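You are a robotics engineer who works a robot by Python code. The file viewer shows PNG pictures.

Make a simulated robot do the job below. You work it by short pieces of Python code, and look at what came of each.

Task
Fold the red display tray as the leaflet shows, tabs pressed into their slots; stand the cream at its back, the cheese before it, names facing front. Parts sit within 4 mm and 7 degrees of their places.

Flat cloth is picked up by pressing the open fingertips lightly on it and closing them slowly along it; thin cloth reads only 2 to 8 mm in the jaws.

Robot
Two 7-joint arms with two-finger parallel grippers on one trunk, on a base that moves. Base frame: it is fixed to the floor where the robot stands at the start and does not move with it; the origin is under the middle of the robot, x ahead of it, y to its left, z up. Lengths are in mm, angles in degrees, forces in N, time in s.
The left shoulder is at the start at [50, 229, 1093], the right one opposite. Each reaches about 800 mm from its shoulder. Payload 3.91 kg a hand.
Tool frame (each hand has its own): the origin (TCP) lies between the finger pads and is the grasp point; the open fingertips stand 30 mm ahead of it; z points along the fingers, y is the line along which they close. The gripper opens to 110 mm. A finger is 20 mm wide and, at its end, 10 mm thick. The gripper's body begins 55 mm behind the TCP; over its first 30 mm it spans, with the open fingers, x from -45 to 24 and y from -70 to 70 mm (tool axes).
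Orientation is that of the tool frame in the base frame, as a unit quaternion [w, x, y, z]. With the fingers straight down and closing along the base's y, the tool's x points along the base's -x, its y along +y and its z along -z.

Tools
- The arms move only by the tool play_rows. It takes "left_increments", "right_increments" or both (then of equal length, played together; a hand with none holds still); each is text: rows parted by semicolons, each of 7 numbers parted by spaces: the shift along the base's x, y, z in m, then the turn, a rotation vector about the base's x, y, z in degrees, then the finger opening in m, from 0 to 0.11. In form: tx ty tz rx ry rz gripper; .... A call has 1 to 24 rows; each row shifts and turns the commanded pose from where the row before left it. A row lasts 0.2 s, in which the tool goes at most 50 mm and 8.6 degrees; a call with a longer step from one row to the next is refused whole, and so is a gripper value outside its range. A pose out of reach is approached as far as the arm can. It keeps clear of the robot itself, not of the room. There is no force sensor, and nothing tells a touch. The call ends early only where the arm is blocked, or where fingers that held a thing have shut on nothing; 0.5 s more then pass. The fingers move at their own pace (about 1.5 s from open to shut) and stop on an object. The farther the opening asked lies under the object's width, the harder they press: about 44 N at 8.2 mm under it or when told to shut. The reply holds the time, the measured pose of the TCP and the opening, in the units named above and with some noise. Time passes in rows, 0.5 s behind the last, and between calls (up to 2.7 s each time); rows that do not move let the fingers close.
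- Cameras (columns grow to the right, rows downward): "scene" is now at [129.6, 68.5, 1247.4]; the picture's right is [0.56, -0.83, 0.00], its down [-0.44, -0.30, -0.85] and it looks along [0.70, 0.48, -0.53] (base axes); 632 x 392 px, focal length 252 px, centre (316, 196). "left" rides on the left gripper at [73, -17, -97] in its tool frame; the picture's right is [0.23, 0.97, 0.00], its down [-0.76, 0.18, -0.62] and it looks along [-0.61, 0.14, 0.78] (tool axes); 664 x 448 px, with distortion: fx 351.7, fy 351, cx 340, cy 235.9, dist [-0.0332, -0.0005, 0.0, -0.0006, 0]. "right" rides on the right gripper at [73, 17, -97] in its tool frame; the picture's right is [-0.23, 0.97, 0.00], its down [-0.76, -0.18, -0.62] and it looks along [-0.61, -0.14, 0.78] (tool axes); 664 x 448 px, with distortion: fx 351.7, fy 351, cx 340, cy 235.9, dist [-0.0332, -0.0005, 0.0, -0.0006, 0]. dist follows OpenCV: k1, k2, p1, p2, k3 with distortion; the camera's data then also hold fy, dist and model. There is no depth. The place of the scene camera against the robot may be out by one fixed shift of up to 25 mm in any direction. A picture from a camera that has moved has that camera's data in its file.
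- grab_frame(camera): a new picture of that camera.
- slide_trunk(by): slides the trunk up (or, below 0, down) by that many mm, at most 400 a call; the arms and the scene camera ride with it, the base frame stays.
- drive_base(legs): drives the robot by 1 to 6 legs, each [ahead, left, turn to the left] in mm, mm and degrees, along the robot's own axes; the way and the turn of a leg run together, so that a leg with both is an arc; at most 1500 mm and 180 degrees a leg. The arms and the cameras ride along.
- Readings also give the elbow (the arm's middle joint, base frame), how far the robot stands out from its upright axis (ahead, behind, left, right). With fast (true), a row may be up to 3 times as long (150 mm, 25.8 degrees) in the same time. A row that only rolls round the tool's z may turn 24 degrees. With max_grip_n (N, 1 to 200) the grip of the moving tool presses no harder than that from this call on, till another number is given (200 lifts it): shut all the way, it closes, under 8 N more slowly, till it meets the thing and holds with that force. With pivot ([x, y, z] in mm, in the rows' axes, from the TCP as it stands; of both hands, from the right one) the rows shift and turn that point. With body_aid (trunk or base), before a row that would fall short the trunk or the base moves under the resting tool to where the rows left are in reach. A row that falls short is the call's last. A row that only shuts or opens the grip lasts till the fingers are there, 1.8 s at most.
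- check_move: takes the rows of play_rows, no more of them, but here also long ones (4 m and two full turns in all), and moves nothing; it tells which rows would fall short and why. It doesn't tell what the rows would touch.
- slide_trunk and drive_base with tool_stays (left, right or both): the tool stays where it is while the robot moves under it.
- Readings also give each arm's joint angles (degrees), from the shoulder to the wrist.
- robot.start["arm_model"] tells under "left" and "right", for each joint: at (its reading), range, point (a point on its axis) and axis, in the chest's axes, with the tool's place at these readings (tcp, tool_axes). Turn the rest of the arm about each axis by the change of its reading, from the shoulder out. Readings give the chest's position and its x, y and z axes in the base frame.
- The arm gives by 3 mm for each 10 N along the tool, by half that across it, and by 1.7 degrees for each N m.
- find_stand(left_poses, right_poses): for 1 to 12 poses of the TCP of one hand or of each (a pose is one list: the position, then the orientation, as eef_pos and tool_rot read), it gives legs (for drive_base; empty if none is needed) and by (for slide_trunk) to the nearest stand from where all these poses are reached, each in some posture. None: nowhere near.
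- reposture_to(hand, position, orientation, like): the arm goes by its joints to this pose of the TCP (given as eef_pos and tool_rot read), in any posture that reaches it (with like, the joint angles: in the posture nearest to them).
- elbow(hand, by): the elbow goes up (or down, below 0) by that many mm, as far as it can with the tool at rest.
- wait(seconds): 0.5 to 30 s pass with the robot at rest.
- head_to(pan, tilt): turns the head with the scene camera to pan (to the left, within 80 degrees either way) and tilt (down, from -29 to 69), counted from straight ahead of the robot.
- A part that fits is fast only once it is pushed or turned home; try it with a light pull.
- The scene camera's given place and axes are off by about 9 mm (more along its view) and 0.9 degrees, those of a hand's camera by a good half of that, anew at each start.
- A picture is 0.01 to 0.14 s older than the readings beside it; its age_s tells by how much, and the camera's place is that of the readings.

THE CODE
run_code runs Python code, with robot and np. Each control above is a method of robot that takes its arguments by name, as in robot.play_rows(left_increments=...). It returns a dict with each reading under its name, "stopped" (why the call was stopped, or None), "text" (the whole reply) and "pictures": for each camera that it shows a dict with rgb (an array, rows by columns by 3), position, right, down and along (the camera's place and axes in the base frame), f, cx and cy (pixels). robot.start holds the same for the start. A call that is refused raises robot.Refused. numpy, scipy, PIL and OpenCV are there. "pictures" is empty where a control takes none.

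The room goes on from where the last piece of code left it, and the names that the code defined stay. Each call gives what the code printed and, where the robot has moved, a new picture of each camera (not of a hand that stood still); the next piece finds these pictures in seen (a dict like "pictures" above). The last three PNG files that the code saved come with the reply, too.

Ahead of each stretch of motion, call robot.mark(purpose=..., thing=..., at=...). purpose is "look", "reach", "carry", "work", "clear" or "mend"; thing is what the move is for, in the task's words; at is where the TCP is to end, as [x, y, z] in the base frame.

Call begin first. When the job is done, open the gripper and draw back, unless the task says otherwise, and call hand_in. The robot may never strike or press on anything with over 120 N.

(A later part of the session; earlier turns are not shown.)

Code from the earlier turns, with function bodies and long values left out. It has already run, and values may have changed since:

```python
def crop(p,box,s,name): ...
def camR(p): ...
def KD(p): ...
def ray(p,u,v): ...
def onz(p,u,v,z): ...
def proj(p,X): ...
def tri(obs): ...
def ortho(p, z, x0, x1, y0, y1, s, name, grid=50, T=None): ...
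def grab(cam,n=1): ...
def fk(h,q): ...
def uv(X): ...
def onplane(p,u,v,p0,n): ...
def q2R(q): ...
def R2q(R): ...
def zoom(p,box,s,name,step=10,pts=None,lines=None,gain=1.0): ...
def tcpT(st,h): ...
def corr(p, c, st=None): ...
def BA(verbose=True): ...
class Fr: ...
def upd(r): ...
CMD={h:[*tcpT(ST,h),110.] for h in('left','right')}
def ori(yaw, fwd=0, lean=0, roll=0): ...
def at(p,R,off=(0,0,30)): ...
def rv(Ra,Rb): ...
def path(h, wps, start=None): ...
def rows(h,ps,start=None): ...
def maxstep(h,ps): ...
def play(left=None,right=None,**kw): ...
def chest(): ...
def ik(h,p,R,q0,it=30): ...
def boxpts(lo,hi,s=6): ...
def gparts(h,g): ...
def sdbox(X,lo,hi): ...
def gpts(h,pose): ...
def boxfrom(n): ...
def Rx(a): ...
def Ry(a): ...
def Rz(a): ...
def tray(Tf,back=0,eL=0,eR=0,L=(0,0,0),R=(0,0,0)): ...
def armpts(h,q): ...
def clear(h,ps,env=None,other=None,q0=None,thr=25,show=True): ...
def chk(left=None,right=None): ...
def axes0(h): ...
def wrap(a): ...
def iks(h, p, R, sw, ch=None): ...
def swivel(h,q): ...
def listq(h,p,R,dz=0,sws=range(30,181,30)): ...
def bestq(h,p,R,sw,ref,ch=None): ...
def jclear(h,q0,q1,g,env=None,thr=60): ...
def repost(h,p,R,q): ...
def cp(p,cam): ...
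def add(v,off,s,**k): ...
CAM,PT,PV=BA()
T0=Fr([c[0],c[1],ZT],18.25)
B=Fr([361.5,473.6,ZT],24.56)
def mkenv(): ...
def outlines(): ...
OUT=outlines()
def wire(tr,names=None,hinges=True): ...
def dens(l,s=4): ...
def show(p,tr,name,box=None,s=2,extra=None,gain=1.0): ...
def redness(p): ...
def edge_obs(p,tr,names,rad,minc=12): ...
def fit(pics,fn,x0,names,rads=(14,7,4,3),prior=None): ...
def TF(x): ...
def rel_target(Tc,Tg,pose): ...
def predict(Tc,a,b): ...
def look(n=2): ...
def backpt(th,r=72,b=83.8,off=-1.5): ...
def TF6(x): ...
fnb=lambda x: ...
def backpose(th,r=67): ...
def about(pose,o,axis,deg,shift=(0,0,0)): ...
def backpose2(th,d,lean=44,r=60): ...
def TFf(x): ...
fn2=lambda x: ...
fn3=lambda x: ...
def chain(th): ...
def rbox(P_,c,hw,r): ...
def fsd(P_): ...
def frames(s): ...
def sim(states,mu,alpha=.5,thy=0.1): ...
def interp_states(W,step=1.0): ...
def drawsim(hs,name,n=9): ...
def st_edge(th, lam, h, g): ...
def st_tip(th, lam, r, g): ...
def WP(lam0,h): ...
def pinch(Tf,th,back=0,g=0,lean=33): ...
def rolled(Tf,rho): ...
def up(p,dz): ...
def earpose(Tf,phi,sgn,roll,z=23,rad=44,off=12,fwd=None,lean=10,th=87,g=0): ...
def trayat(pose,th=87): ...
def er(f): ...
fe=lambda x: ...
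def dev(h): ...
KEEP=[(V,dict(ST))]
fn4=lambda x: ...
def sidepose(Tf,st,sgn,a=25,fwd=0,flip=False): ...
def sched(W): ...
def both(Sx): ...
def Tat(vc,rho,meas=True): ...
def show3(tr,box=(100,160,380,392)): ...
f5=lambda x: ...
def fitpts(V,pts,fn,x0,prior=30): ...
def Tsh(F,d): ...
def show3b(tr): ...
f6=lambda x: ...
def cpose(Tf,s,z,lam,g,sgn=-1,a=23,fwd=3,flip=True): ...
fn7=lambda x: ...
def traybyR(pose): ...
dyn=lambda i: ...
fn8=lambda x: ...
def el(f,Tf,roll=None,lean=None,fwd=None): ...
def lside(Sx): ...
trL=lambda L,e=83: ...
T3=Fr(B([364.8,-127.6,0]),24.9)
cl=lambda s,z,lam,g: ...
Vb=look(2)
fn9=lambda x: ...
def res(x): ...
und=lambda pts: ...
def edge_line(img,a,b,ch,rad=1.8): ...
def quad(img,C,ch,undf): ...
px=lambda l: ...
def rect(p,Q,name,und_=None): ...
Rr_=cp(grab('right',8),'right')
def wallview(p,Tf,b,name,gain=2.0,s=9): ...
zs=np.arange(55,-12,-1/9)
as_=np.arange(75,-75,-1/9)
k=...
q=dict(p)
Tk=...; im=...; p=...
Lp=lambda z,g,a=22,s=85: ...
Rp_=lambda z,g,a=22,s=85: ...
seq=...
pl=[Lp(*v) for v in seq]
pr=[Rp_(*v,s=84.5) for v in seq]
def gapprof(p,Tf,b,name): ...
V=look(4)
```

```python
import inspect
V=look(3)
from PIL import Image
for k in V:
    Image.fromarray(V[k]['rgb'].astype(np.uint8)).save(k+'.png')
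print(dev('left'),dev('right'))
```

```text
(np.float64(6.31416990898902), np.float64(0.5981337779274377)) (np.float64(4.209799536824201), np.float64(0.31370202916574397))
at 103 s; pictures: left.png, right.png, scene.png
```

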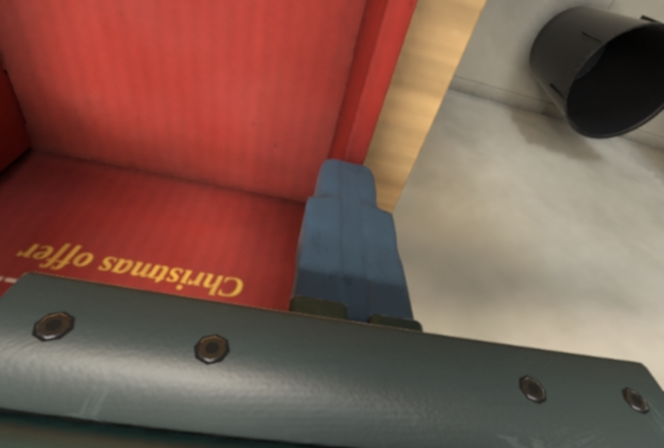

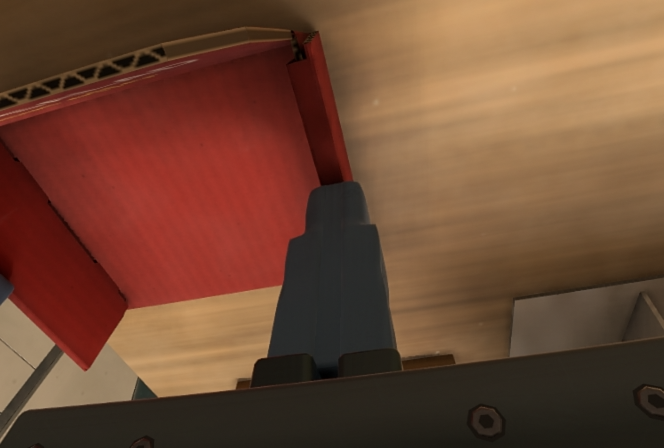

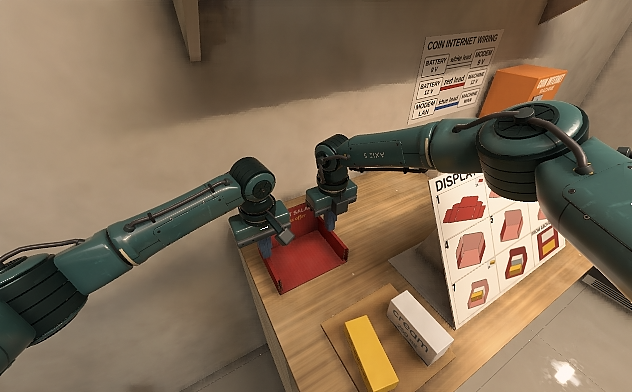

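```python
zoom(V['right'],(0,120,160,380),4,'a.png',gain=2.2)
zoom(V['scene'],(420,160,600,340),5,'b.png')
gapprof(V['right'],T3,79.8,'c.png')
```

```text
-44 -28 [174 172 170 167 164 161 158 156 154 152 151 150 152 165 193 222 237 241
 242 242 243 244 245 246 246 247 247 248 249 250]
-15 0 [170 169 167 165 163 161 157 145 124 104  95  98 115 142 167 185 197 207
 215 221 227 231 234 236 237 238 238 239 240 242]
0 15 [164 162 160 158 156 153 149 139 118  97  86  87 102 129 157 177 191 201
 210 216 221 225 227 229 231 232 233 234 235 236]
28 42 [148 146 145 143 141 139 136 133 130 128 125 123 121 120 129 155 181 191
 192 194 196 198 200 201 203 204 205 206 207 208]
at 103 s; pictures: a.png, b.png, c.png
```

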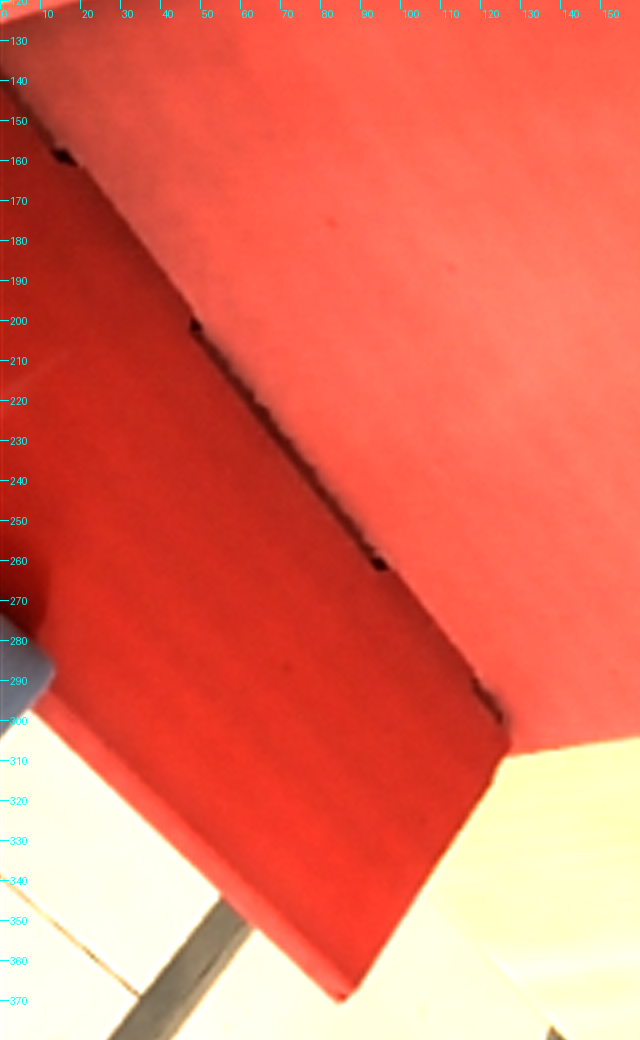

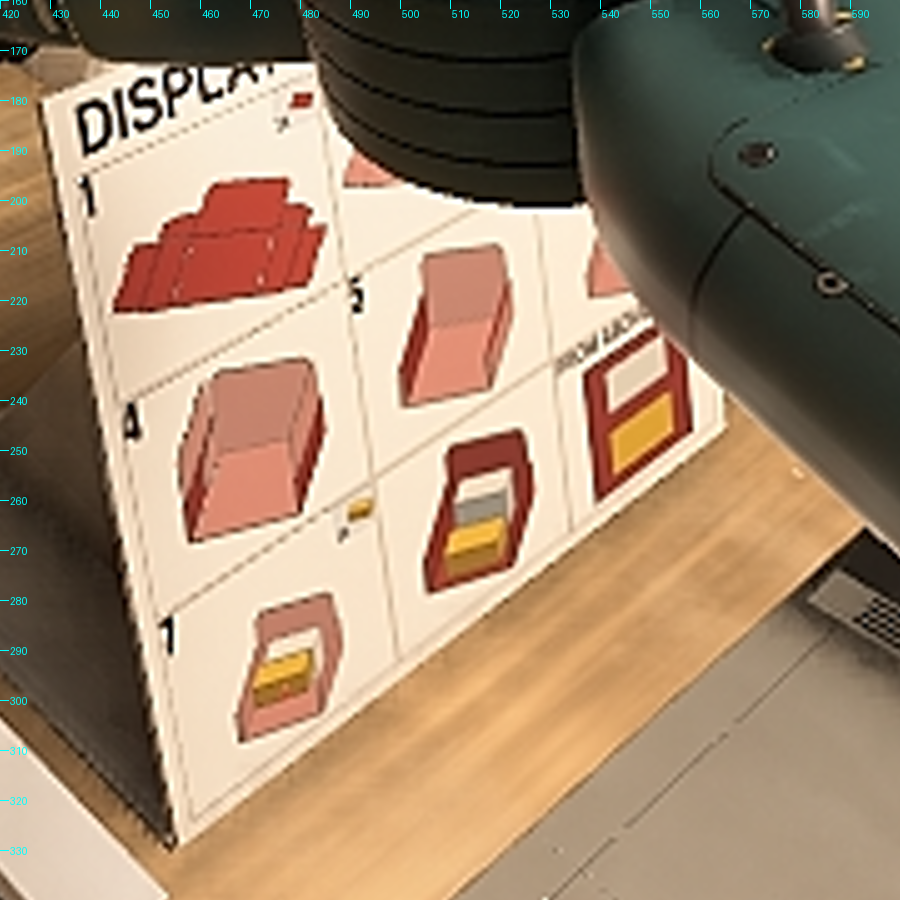

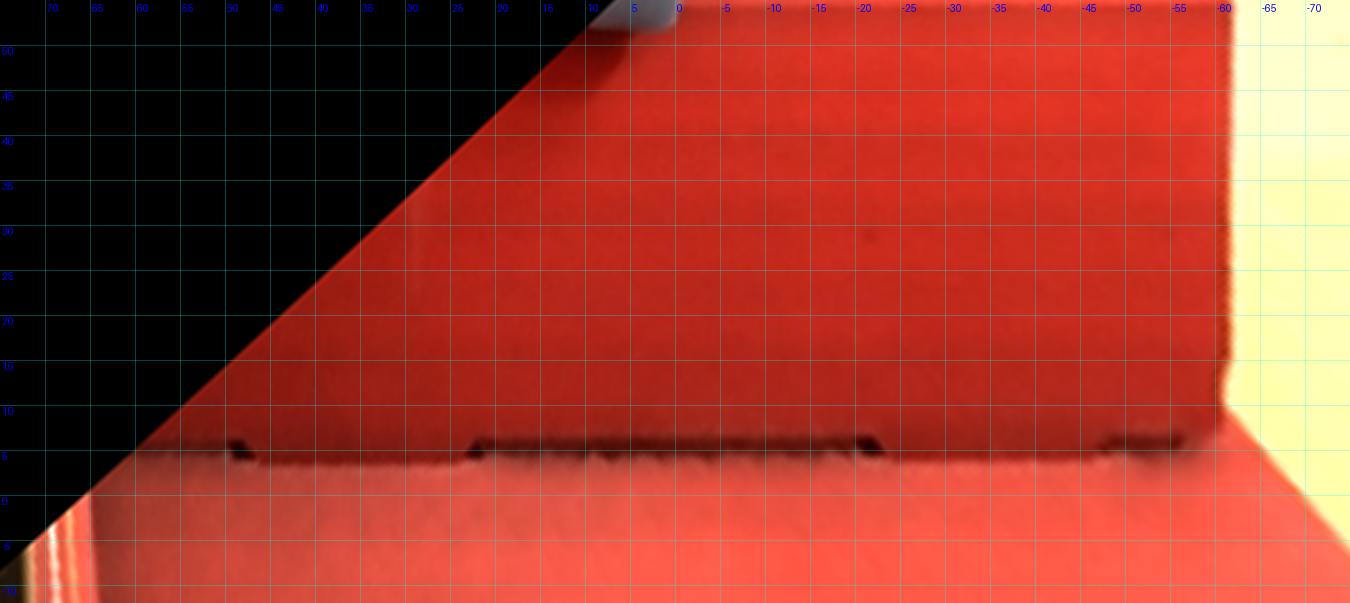

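```python
V0=V
pl=Lp(43.3,0,12); pr=Rp_(41.5,0,12,s=84.5)
robot.mark(purpose='work',thing='tabs of the red display tray',at=[float(x) for x in pr[0]])
play(left=path('left',[(*pl,2)]),right=path('right',[(*pr,2)]))
V=look(3)
gapprof(V['right'],T3,79.8,'c.png')
zoom(V['right'],(230,10,380,200),5,'a.png',gain=2.0)
zoom(V['left'],(280,0,460,220),4,'b.png',gain=1.3)
```

```text
left tcp [718.9 588.4 923.4] err [-0.16 -1.82  9.21] [-0.27 -0.57 -0.19] gap 0.1 q [65.4, 20.1, -70.6, 81.8, 60.4, -95.0, 79.9] elbow(bench) [288.91 252.79 246.9 ]
right tcp [789.9 435.5 920.9] err [-1.47 -1.42  8.44] [-0.03 -0.17 -0.3 ] gap 0.3 q [94.5, 6.1, -122.8, 53.8, -67.1, 64.6, 18.2] elbow(bench) [  94.98 -280.56  376.8 ]
t 103.6 chest [199.3, 498.5, 1203.6] [("left joints allow a turn about the tool's z of", [250.0, -120.0]), ("right joints allow a turn about the tool's z of", [160.0, -190.0])]
-44 -28 [180 177 175 172 169 166 162 160 157 156 154 152 154 168 196 225 241 244
 245 247 248 250 251 251 252 252 253 254 254 255]
-15 0 [175 173 171 170 168 166 161 149 126 104  94  97 116 145 172 190 203 213
 220 227 233 237 240 241 242 243 243 244 246 247]
0 15 [169 167 164 162 160 158 154 143 123 101  89  90 105 135 163 182 195 206
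 214 221 226 230 232 234 236 237 237 238 239 241]
28 42 [153 152 149 147 145 143 140 137 134 132 129 127 125 125 135 163 189 198
 199 201 202 204 206 208 209 211 212 214 215 215]
at 104 s; pictures: scene, c.png, a.png, b.png
```

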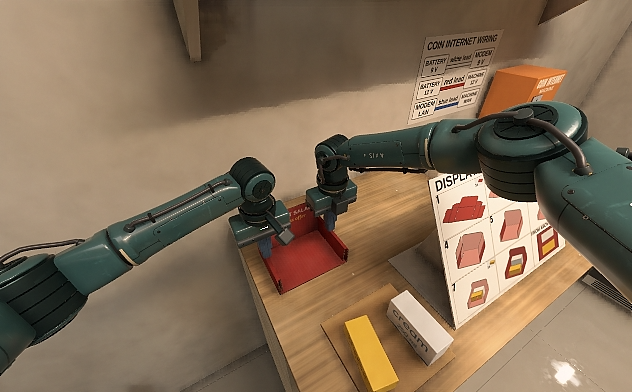

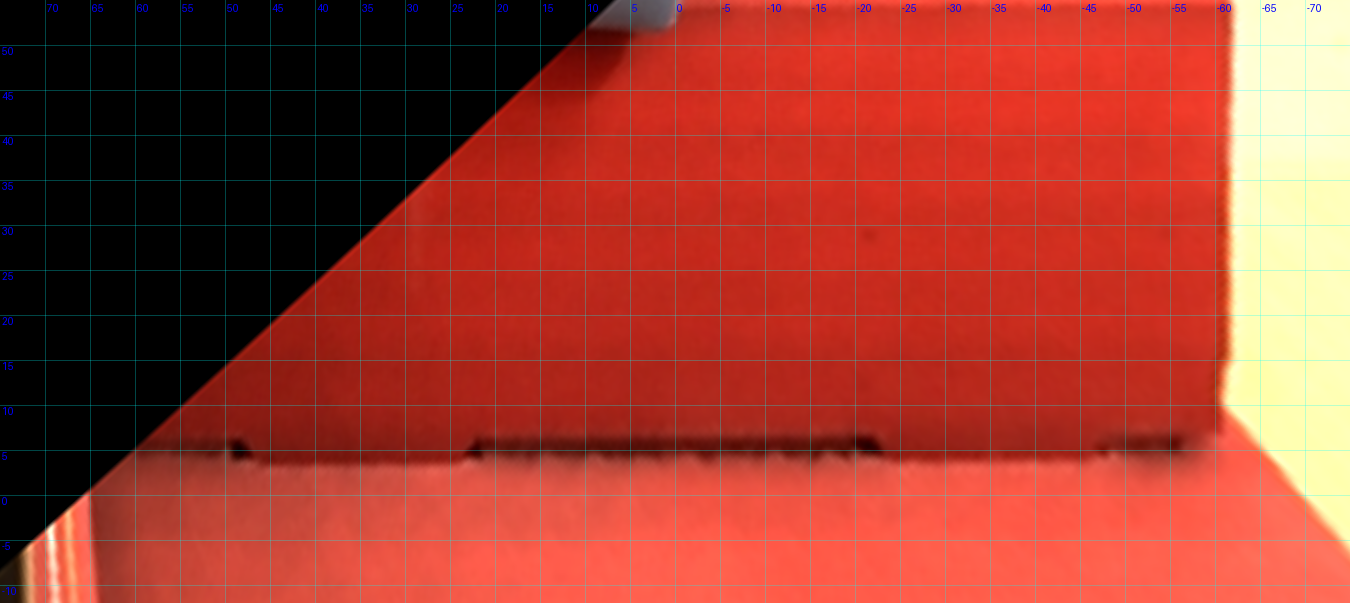

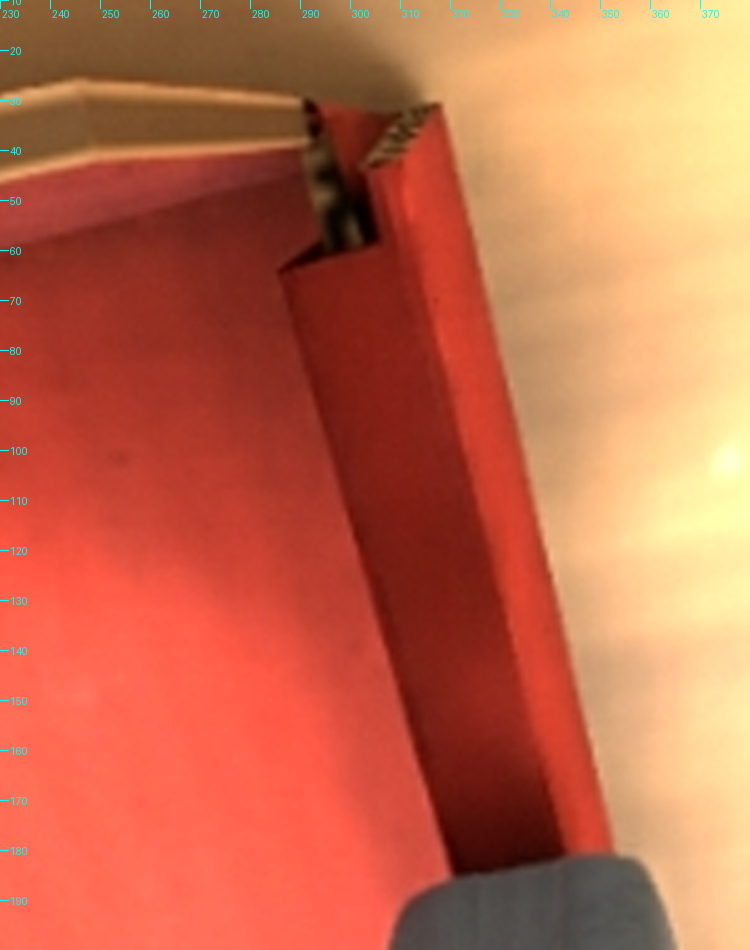

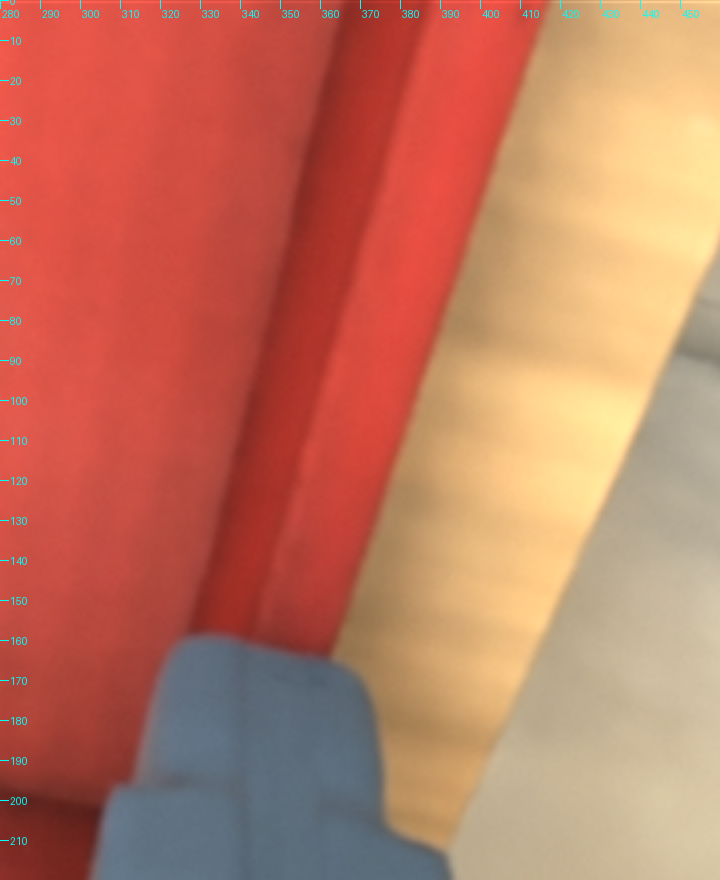

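```python
ENV=mkenv(); E=dict(ENV); E.update(tray(T3,back=84.5,eL=90,eR=90,L=(90,90,90),R=(90,90,90)))
c,ang,l,w,hh=boxfrom('cr'); print(c,ang,l,w,hh,B.inv(c),T3.inv(c))
Rg=ori(ang,roll=180)
def campose(h,cam,R,g): return [T3(cam)-R@np.array([73,-17 if h=='left' else 17,-97.]),R,g]
L1=campose('left',[-205,112,125],T3.R@ori(-28,fwd=33),90); print(T3.inv(L1[0]))
pre=[at(c+[0,0,55],Rg),Rg,66]
PL=path('left',[(*Lp(72,0,8),3),(*L1,7)])
PR=path('right',[(*Rp_(78,0,4,s=85),3),(*pre,9)])
PL=PL+[PL[-1]]*(len(PR)-len(PL))
ql=clear('left',PL,env=E,other=PR,thr=40); qr=clear('right',PR,env=E,other=PL,thr=40)
G=[at(c+[0,0,-20],Rg),Rg,66]
clear('right',path('right',[(*G,4)],start=pre),env=E,other=[L1],q0=qr[-1],thr=40)
chk(left=PL,right=PR)
```

```text
[542.95 307.81 907.69] 25.10730415506462 104.43779021234423 41.52823101316311 57.4870331464349 [  96.13 -226.21   66.69] [-269.25  -97.01   66.69]
[-96.32  73.47  83.41]
left steps [24.   5.6] ikerr 0.1 q end [ 62.51  24.35 -86.13 116.29  31.38 -91.41  84.82] 
  near: {('finger', 'earL'): (4.5, 0), ('finger', 'sideL'): (5.2, 0), ('finger', 'spineL'): (3.7, 0), ('finger', 'innerL'): (5.3, 0), ('body', 'other_body'): (29.5, 5), ('body2', 'other_body'): (37.6, 0)}
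right steps [49.1  0.3] ikerr 0.2 q end [ 125.88   45.35 -135.84  129.99  -81.34   60.89   47.87] 
  near: {('finger', 'earR'): (3.4, 0), ('finger', 'sideR'): (4.5, 0), ('finger', 'spineR'): (3.0, 0), ('finger', 'innerR'): (4.6, 0), ('body', 'other_body'): (29.5, 5), ('body2', 'other_body'): (37.6, 0), ('arm', 'leaf'): (30.5, 0), ('body', 'leaf'): (12.0, 10), ('body2', 'leaf'): (19.9, 10), ('wrist', 'leaf'): (39.3, 9), ('cam', 'leaf'): (32.7, 11), ('finger', 'leaf'): (37.8, 10)}
right steps [287.4   3. ] ikerr 0.0 q end [ 114.78   41.1  -140.51  126.85  -94.31   52.46   54.35] 
  near: {('finger', 'leaf'): (31.8, 3), ('body', 'leaf'): (12.5, 3), ('cam', 'leaf'): (32.3, 3), ('finger', 'cr'): (12.2, 2), ('body2', 'leaf'): (19.0, 3), ('finger', 'ch'): (35.0, 3), ('finger', 'board'): (35.7, 3)}
every row is in reach
every row is in reach
at 104 s; pictures: scene
```

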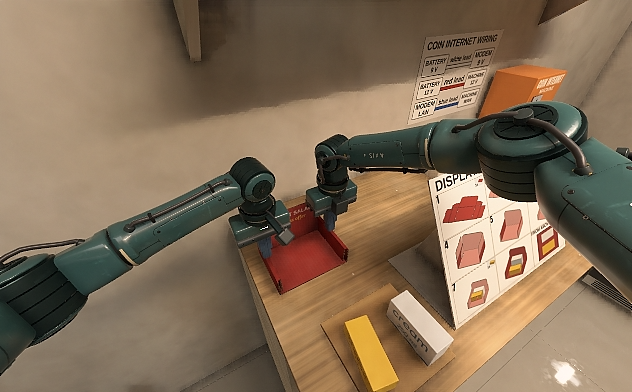

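```python
Rg=ori(ang,fwd=12,roll=180)
G=[at(c+[0,0,-21],Rg),Rg,66]
pre=[G[0]+[0,0,62]+B.R@[-4,0,0],Rg,66]
Rm=ori(ang,fwd=9,roll=180)
PL=path('left',[(*Lp(72,0,8),3),(*L1,8)])
PR=path('right',[(*Rp_(78,0,2,s=84),3),(at(B([195,-196,122]),Rm),Rm,45,5),(*pre,4)])
PL=PL+[PL[-1]]*(len(PR)-len(PL))
ql=clear('left',PL,env=E,other=PR,thr=40); qr=clear('right',PR,env=E,other=PL,thr=40)
clear('right',path('right',[(*G,4)],start=pre),env=E,other=[L1],q0=qr[-1],thr=40)
for a,b in zip(PL,PR): print(T3.inv(a[0]+a[1]@[0,0,30]).round(),round(a[2]),B.inv(b[0]+b[1]@[0,0,30]).round(),round(b[2]))
```

```text
left steps [21.2  4.9] ikerr 0.1 q end [ 62.49  24.34 -86.11 116.29  31.37 -91.42  84.81] 
  near: {('finger', 'earL'): (4.4, 0), ('finger', 'sideL'): (5.1, 0), ('finger', 'spineL'): (3.6, 0), ('finger', 'innerL'): (5.1, 0), ('body', 'other_body'): (25.6, 4), ('body2', 'other_body'): (33.6, 4)}
right steps [45.2  1.2] ikerr 0.2 q end [ 129.29   49.91 -144.2   139.31 -101.79   51.15   60.16] 
  near: {('finger', 'earR'): (2.5, 0), ('finger', 'sideR'): (3.6, 0), ('finger', 'spineR'): (2.1, 0), ('finger', 'innerR'): (3.7, 0), ('body', 'other_body'): (25.6, 4), ('body2', 'other_body'): (37.3, 1), ('arm', 'leaf'): (30.1, 0), ('body', 'leaf'): (35.3, 8), ('finger', 'leaf'): (38.4, 11), ('cam', 'leaf'): (34.6, 11)}
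right steps [294.2   9. ] ikerr 0.0 q end [ 116.56   46.16 -145.71  135.07 -116.85   47.     68.93] 
  near: {('finger', 'leaf'): (31.8, 3), ('finger', 'cr'): (12.2, 2), ('cam', 'leaf'): (32.3, 3), ('finger', 'ch'): (35.1, 3), ('body', 'leaf'): (27.0, 3), ('finger', 'board'): (32.6, 3), ('body2', 'leaf'): (36.5, 3)}
[11. 85. 56.] 0 [ 376. -212.   55.] 0
[10. 85. 67.] 0 [ 372. -212.   67.] 0
[ 8. 85. 72.] 0 [ 367. -212.   78.] 0
[ 6. 84. 72.] 11 [ 351. -209.   89.] 9
[ 1. 83. 72.] 22 [ 317. -205.  101.] 18
[-7. 81. 72.] 34 [ 274. -200.  111.] 27
[-17.  79.  71.] 45 [ 230. -196.  119.] 36
[-30.  76.  70.] 56 [ 195. -196.  122.] 45
[-46.  73.  67.] 68 [ 167. -200.  121.] 50
[-63.  69.  63.] 79 [ 140. -206.  119.] 56
[-82.  66.  58.] 90 [ 115. -215.  115.] 61
[-82.  66.  58.] 90 [  92. -226.  108.] 66
at 104 s; pictures: none, as the robot has not moved
```

```python
robot.mark(purpose='reach',thing='cream',at=[float(x) for x in G[0]])
play(left=PL,right=PR)
V=look(4); V1=V
tr=tray(T3,back=84.5,eL=90,eR=90,L=(90,90,90),R=(90,90,90))
show(V['left'],None,'a.png',s=2,gain=1.3)
show(V['right'],{k:ENV[k] for k in('cr','ch')},'b.png',s=2,gain=1.2)
```

```text
left tcp [626.  533.8 924.6] err [-2.04 -1.46  0.19] [-0.14  0.01 -0.05] gap 89.9 q [63.1, 24.3, -86.7, 116.8, 31.6, -91.6, 85.7] elbow(bench) [285.47 273.16 230.1 ]
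right tcp [533.9 303.6 978.7] err [0.23 0.1  0.67] [-0.19  0.08 -0.26] gap 66.4 q [112.6, 59.8, -124.3, 140.0, -104.6, 65.4, 57.0] elbow(bench) [-140.7 -441.9  414.1]
t 106.5 chest [201.1, 498.3, 1203.2] [("left joints allow a turn about the tool's z of", [310.0, -140.0]), ("right joints allow a turn about the tool's z of", [110.0, -230.0])]
Traceback (most recent call last):
  File "code75", line 6, in <module>
    show(V['right'],{k:ENV[k] for k in('cr','ch')},'b.png',s=2,gain=1.2)
    ~~~~^^^^^^^^^^^^^^^^^^^^^^^^^^^^^^^^^^^^^^^^^^^^^^^^^^^^^^^^^^^^^^^^
  File "code25", line 27, in show
    for l in (wire(tr) if tr else [])+(extra or []):
              ~~~~^^^^
  File "code25", line 19, in wire
    for pl in OUT[n]: L.append(np.array([o+R@[x,y,1.3] for x,y in pl]))
              ~~~^^^
KeyError: 'cr'
at 106 s; pictures: scene, right, left, a.png
```

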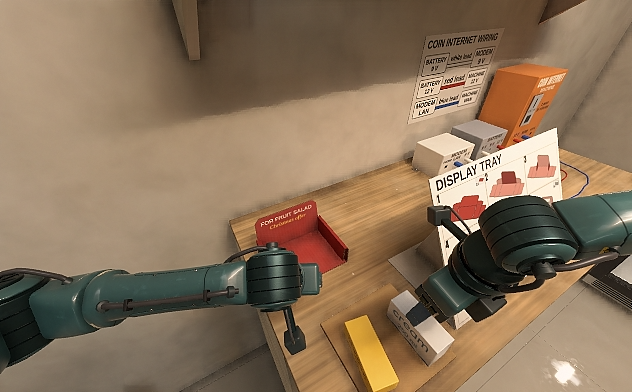

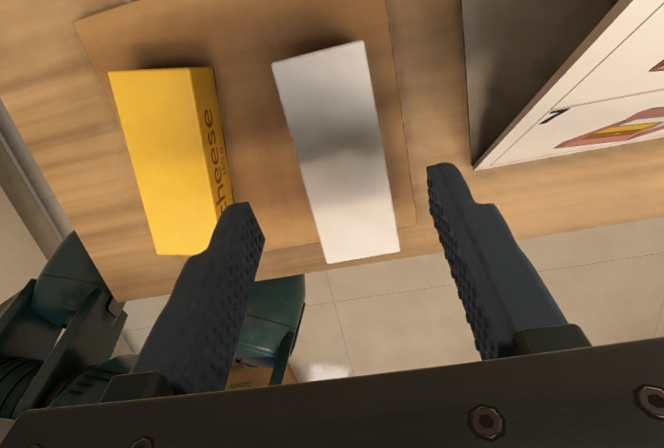

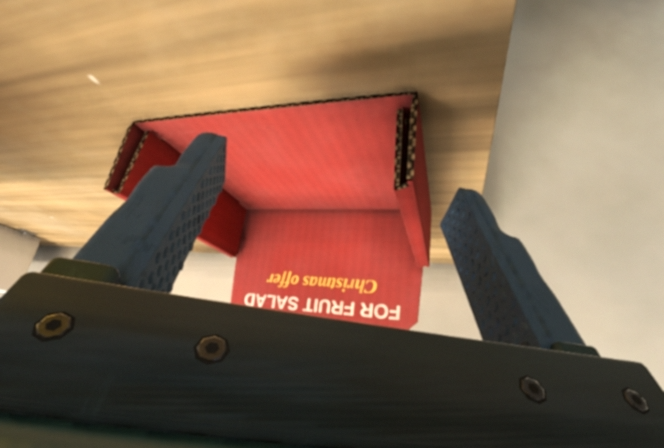

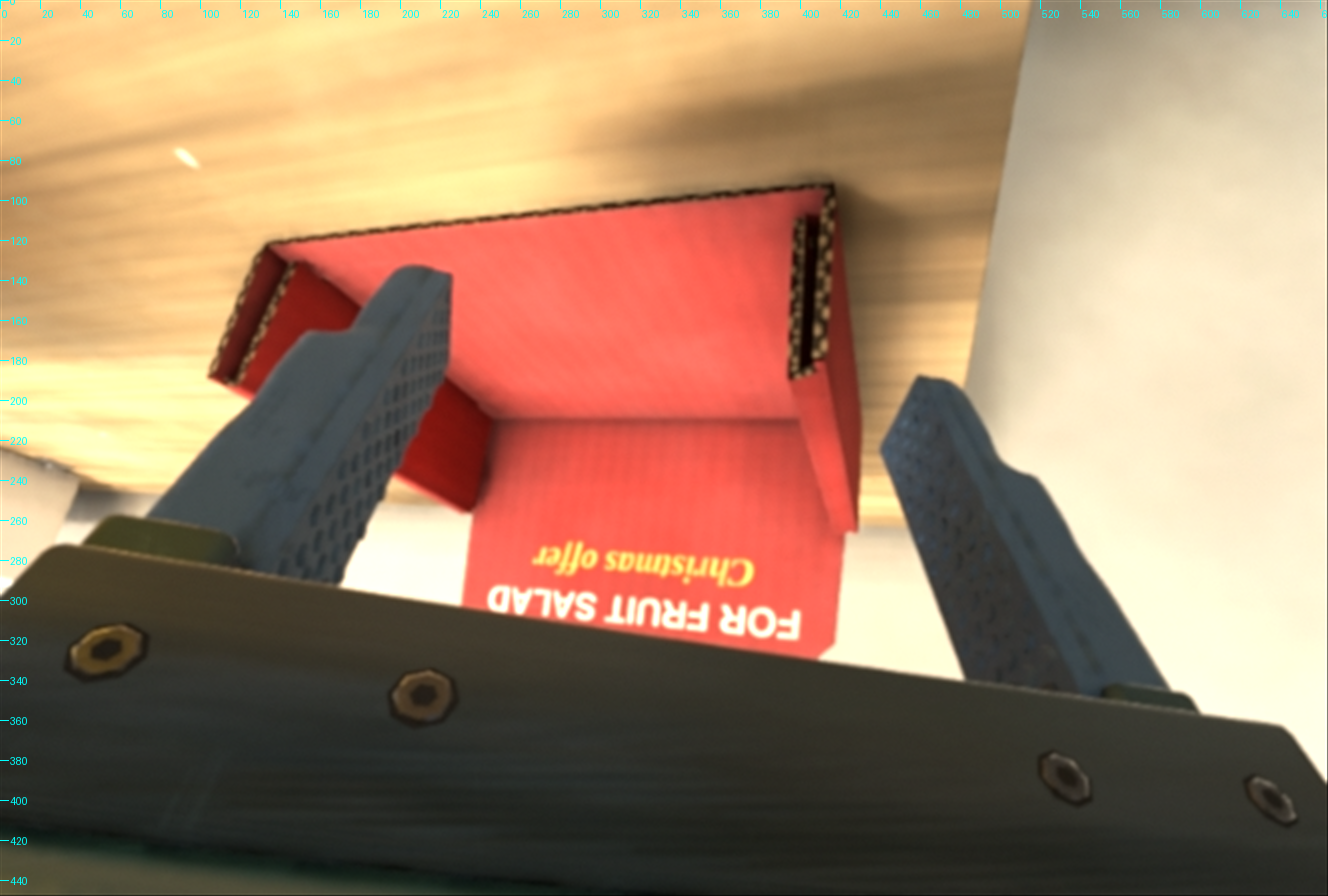

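```python
print(OUT)
show(V['left'],tr,'a.png',box=(90,70,440,290),s=4,gain=1.2)
def frontview(p,a,name,b0=-100,b1=100,s=7,gain=1.4):
    f=lambda P_:T3(np.c_[np.full(len(P_),a),P_[:,1],P_[:,0]])
    q=dict(p); q['rgb']=np.clip(p['rgb']*gain,0,255); return ortho(q,0,-10,65,b0,b1,s,name,grid=5,T=f)
frontview(V['left'],-66.5,'b.png')
zoom(V['left'],(370,80,440,200),9,'c.png',gain=1.5)
```

```text
{'base': [[(-66.5, -88), (-66.5, 88)], [(21, 79.6), (49.2, 79.6), (49.2, 84.1), (21, 84.1), (21, 79.6)], [(21, -79.6), (49.2, -79.6), (49.2, -84.1), (21, -84.1), (21, -79.6)], [(-21, 79.6), (-49.2, 79.6), (-49.2, 84.1), (-21, 84.1), (-21, 79.6)], [(-21, -79.6), (-49.2, -79.6), (-49.2, -84.1), (-21, -84.1), (-21, -79.6)]], 'back': [[(46, 85.4), (91.5, 83.3), (103, 71.7), (103, -71.7), (91.5, -83.3), (46, -85.4)]], 'earL': [[(46, 0), (44, 38), (30, 62), (7, 62), (3, 57), (3, 2)]], 'sideL': [[(-68.3, 3), (-68.3, 48)], [(68.3, 3), (68.3, 48)]], 'spineL': [[(-64.5, 0), (-64.5, 7)], [(64.5, 0), (64.5, 7)]], 'innerL': [[(-64, 0), (-61.3, 44.4), (-48, 44.4), (-46, 47.6), (-24, 47.6), (-22, 44.4), (22, 44.4), (24, 47.6), (46, 47.6), (48, 44.4), (61.3, 44.4), (64, 0)]], 'earR': [[(46, 0), (44, -38), (30, -62), (7, -62), (3, -57), (3, -2)]], 'sideR': [[(-68.3, -3), (-68.3, -48)], [(68.3, -3), (68.3, -48)]], 'spineR': [[(-64.5, 0), (-64.5, -7)], [(64.5, 0), (64.5, -7)]], 'innerR': [[(-64, 0), (-61.3, -44.4), (-48, -44.4), (-46, -47.6), (-24, -47.6), (-22, -44.4), (22, -44.4), (24, -47.6), (46, -47.6), (48, -44.4), (61.3, -44.4), (64, 0)]]}
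at 106 s; pictures: a.png, b.png, c.png
```

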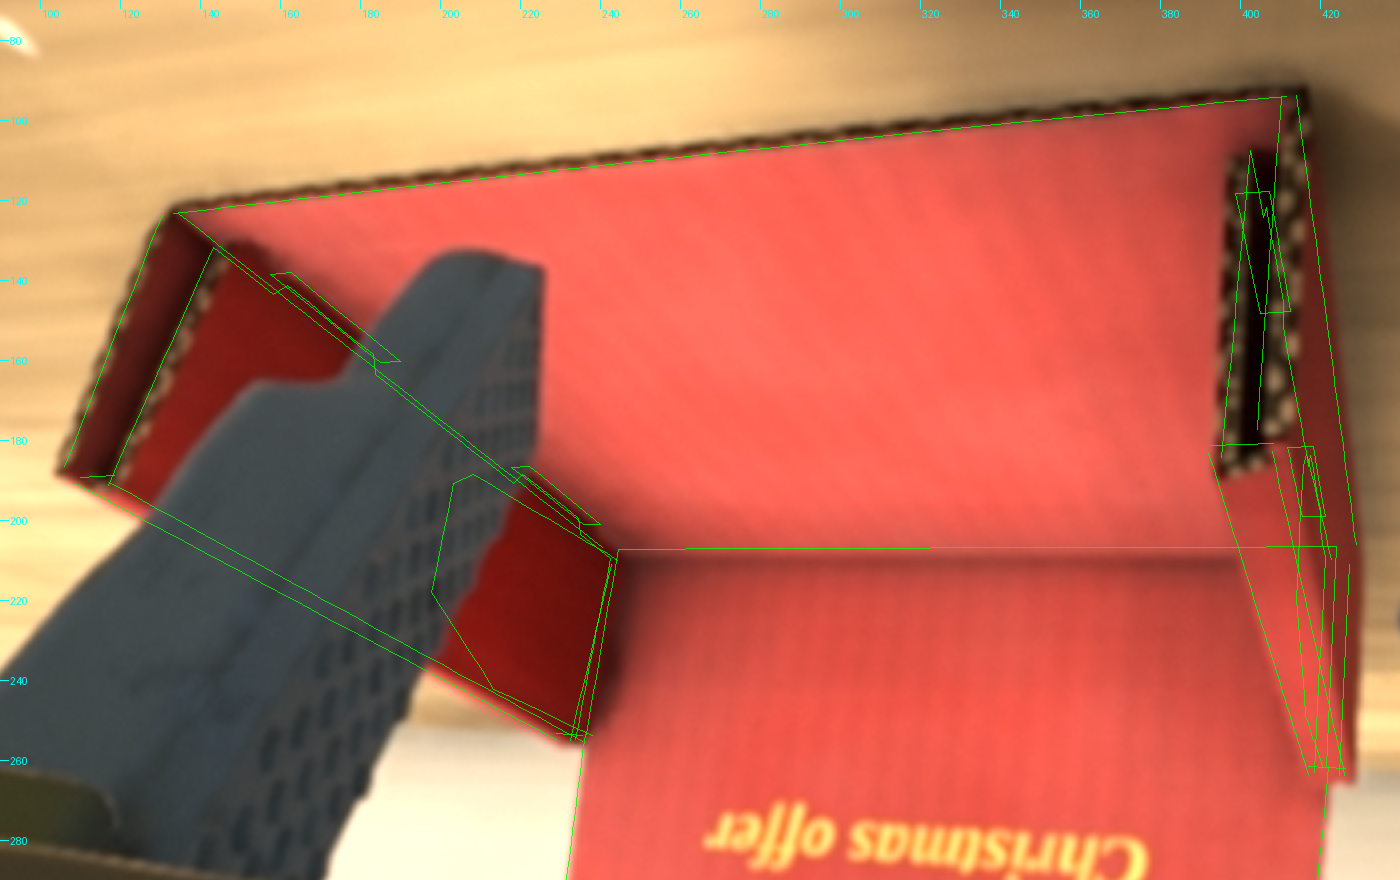

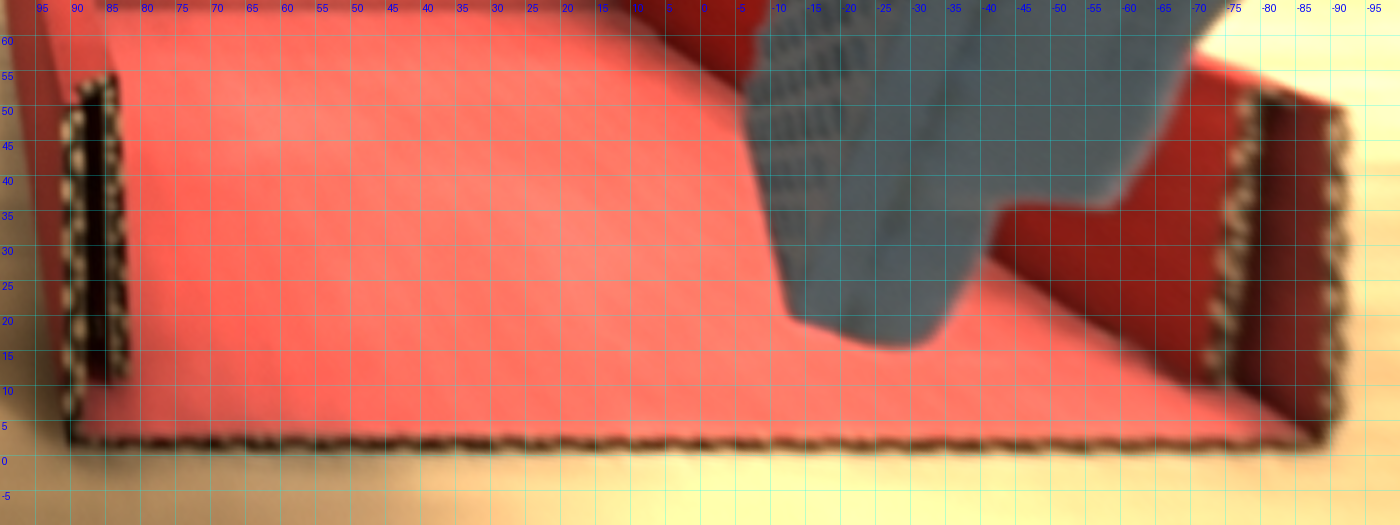

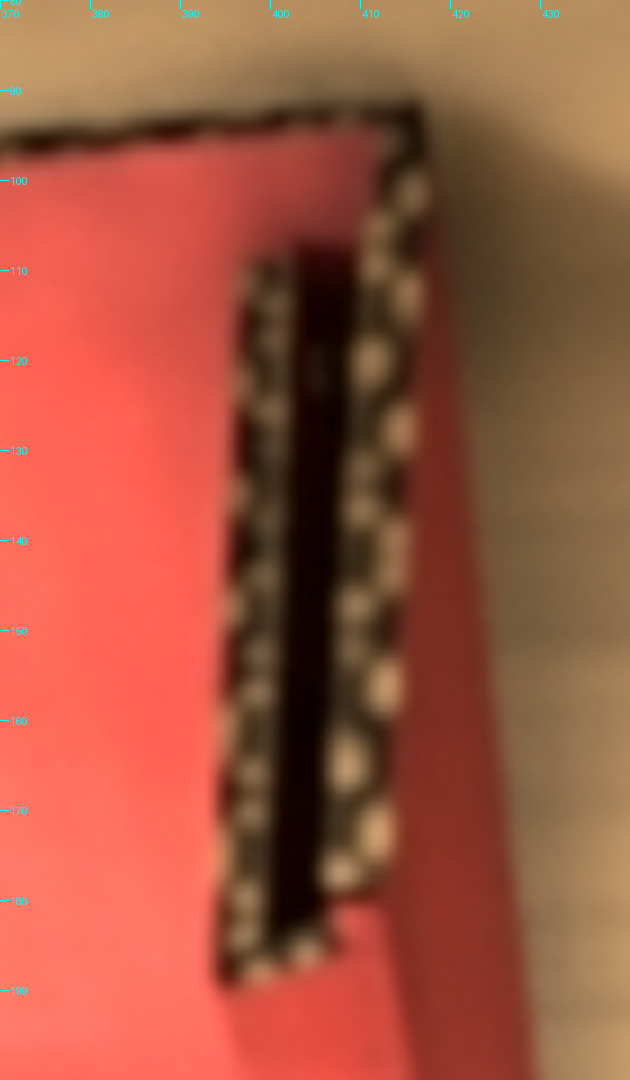

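```python
import linecache
def strip(p,b=79.8,z0=-4,z1=14,s=9,gain=2.0):
    f=lambda P_:T3(np.c_[P_[:,1],np.full(len(P_),b),P_[:,0]])
    q=dict(p); q['rgb']=np.clip(p['rgb']*gain,0,255); return ortho(q,0,z0,z1,-75,75,s,None,grid=0,T=f)
ims=[strip(p) for p in(KEEP[2][0]['right'],Vb['right'],Rr_,V0['right'])]
Image.fromarray(np.vstack(ims)).save('a.png')
zoom(V1['left'],(95,110,200,210),10,'b.png',gain=1.8)
zoom(V1['scene'],(280,195,360,280),12,'c.png',gain=1.6)
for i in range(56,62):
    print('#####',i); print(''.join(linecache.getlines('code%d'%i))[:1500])
```

```text
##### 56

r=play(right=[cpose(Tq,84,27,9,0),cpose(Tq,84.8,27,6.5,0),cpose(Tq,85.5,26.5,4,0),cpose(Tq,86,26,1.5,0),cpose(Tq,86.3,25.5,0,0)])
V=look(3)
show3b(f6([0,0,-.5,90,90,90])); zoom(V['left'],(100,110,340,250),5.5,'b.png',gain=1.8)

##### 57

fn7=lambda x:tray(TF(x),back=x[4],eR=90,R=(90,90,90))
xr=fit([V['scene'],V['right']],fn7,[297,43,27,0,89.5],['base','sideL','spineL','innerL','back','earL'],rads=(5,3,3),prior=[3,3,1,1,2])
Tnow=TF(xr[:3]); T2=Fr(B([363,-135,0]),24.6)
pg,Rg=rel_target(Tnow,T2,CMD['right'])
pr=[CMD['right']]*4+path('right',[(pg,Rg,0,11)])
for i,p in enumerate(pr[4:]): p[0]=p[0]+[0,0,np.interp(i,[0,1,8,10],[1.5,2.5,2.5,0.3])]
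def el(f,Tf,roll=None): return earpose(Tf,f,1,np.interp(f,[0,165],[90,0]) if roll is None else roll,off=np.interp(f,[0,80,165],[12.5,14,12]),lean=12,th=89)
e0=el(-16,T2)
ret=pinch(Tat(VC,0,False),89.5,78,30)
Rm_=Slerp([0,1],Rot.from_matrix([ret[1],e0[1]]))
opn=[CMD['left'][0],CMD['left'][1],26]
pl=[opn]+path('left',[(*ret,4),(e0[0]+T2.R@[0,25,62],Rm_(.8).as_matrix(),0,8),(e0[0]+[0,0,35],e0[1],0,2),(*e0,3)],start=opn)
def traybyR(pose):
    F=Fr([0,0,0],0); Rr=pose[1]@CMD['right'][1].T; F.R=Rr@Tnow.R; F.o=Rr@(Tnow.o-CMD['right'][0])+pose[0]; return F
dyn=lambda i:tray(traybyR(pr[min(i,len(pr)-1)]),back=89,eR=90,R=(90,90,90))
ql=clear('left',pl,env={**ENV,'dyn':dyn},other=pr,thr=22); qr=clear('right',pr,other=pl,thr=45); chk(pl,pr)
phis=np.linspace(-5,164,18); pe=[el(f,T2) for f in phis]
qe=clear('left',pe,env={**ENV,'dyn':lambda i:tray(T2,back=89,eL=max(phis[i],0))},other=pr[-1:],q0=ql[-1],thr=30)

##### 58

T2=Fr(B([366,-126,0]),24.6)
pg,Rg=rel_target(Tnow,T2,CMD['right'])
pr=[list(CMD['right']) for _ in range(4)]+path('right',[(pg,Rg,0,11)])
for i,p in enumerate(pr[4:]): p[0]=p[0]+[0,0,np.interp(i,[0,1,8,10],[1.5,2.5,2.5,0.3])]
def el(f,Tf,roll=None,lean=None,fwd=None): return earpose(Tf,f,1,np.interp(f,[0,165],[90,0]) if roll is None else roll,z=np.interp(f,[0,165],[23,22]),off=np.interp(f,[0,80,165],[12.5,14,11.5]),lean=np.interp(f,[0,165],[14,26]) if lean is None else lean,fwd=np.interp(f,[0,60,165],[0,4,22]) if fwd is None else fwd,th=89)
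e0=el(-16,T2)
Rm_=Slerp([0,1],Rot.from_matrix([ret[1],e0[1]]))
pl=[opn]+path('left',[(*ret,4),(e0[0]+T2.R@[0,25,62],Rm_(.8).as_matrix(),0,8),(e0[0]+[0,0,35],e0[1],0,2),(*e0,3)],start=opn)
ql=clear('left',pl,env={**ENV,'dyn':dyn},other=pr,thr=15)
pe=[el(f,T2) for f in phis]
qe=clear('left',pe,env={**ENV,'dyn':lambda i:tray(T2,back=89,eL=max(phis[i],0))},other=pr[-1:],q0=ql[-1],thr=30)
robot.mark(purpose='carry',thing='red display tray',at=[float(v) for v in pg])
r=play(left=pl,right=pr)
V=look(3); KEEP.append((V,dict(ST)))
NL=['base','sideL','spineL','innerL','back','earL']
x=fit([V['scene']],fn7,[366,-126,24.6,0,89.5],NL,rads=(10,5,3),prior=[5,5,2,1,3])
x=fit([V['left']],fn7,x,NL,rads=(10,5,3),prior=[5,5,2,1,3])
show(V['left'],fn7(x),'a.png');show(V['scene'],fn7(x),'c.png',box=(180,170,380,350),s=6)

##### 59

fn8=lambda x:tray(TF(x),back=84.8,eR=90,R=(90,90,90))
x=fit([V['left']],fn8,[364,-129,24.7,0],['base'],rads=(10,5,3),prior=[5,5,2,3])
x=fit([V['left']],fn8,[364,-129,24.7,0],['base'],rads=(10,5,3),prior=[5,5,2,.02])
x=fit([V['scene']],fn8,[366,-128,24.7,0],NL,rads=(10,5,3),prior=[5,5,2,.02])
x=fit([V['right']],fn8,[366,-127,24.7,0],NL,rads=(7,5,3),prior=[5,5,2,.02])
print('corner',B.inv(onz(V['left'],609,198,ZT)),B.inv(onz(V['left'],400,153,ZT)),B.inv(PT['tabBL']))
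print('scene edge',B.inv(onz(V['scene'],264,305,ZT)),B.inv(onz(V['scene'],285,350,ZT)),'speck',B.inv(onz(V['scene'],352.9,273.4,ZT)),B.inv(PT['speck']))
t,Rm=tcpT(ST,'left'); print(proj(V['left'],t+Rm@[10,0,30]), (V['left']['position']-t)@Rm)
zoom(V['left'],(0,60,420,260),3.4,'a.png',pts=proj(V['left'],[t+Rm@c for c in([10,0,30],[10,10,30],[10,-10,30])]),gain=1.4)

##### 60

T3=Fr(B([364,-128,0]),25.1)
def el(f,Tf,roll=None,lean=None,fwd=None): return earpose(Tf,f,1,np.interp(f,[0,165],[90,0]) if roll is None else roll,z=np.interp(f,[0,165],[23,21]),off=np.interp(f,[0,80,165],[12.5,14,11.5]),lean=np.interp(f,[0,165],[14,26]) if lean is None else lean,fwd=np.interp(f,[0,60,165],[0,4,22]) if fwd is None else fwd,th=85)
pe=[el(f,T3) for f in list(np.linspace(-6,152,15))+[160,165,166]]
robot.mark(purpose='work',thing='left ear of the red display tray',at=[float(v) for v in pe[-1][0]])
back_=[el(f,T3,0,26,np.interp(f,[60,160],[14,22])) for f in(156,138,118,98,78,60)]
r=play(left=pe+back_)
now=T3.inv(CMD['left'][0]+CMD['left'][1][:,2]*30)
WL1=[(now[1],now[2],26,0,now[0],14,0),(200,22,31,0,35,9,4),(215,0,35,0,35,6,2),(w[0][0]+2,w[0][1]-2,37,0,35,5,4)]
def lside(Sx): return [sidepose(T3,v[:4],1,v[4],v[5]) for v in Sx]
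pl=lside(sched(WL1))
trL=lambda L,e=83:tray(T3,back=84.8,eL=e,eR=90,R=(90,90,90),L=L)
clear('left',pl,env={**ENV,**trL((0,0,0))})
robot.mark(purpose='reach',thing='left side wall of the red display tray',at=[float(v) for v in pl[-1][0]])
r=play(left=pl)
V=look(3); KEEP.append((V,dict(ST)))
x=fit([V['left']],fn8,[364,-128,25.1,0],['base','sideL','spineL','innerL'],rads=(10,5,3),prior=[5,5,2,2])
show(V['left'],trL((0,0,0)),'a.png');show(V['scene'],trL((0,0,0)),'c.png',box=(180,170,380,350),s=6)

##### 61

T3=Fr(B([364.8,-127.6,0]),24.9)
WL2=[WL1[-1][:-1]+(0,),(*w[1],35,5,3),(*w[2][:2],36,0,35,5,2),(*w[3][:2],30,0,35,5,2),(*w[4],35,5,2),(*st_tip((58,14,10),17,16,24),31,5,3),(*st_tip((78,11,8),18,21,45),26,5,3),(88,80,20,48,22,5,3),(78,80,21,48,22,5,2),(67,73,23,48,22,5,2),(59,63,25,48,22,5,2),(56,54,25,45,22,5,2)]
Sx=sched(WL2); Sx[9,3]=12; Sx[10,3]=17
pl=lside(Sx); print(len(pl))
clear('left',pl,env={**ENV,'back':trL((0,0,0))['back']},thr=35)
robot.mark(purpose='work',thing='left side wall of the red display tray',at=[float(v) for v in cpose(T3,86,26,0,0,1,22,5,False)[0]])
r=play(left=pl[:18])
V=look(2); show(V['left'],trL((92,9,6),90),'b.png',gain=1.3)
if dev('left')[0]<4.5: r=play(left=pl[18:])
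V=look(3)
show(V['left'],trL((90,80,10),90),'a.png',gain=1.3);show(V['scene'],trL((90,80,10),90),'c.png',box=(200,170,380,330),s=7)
at 106 s; pictures: a.png, b.png, c.png
```

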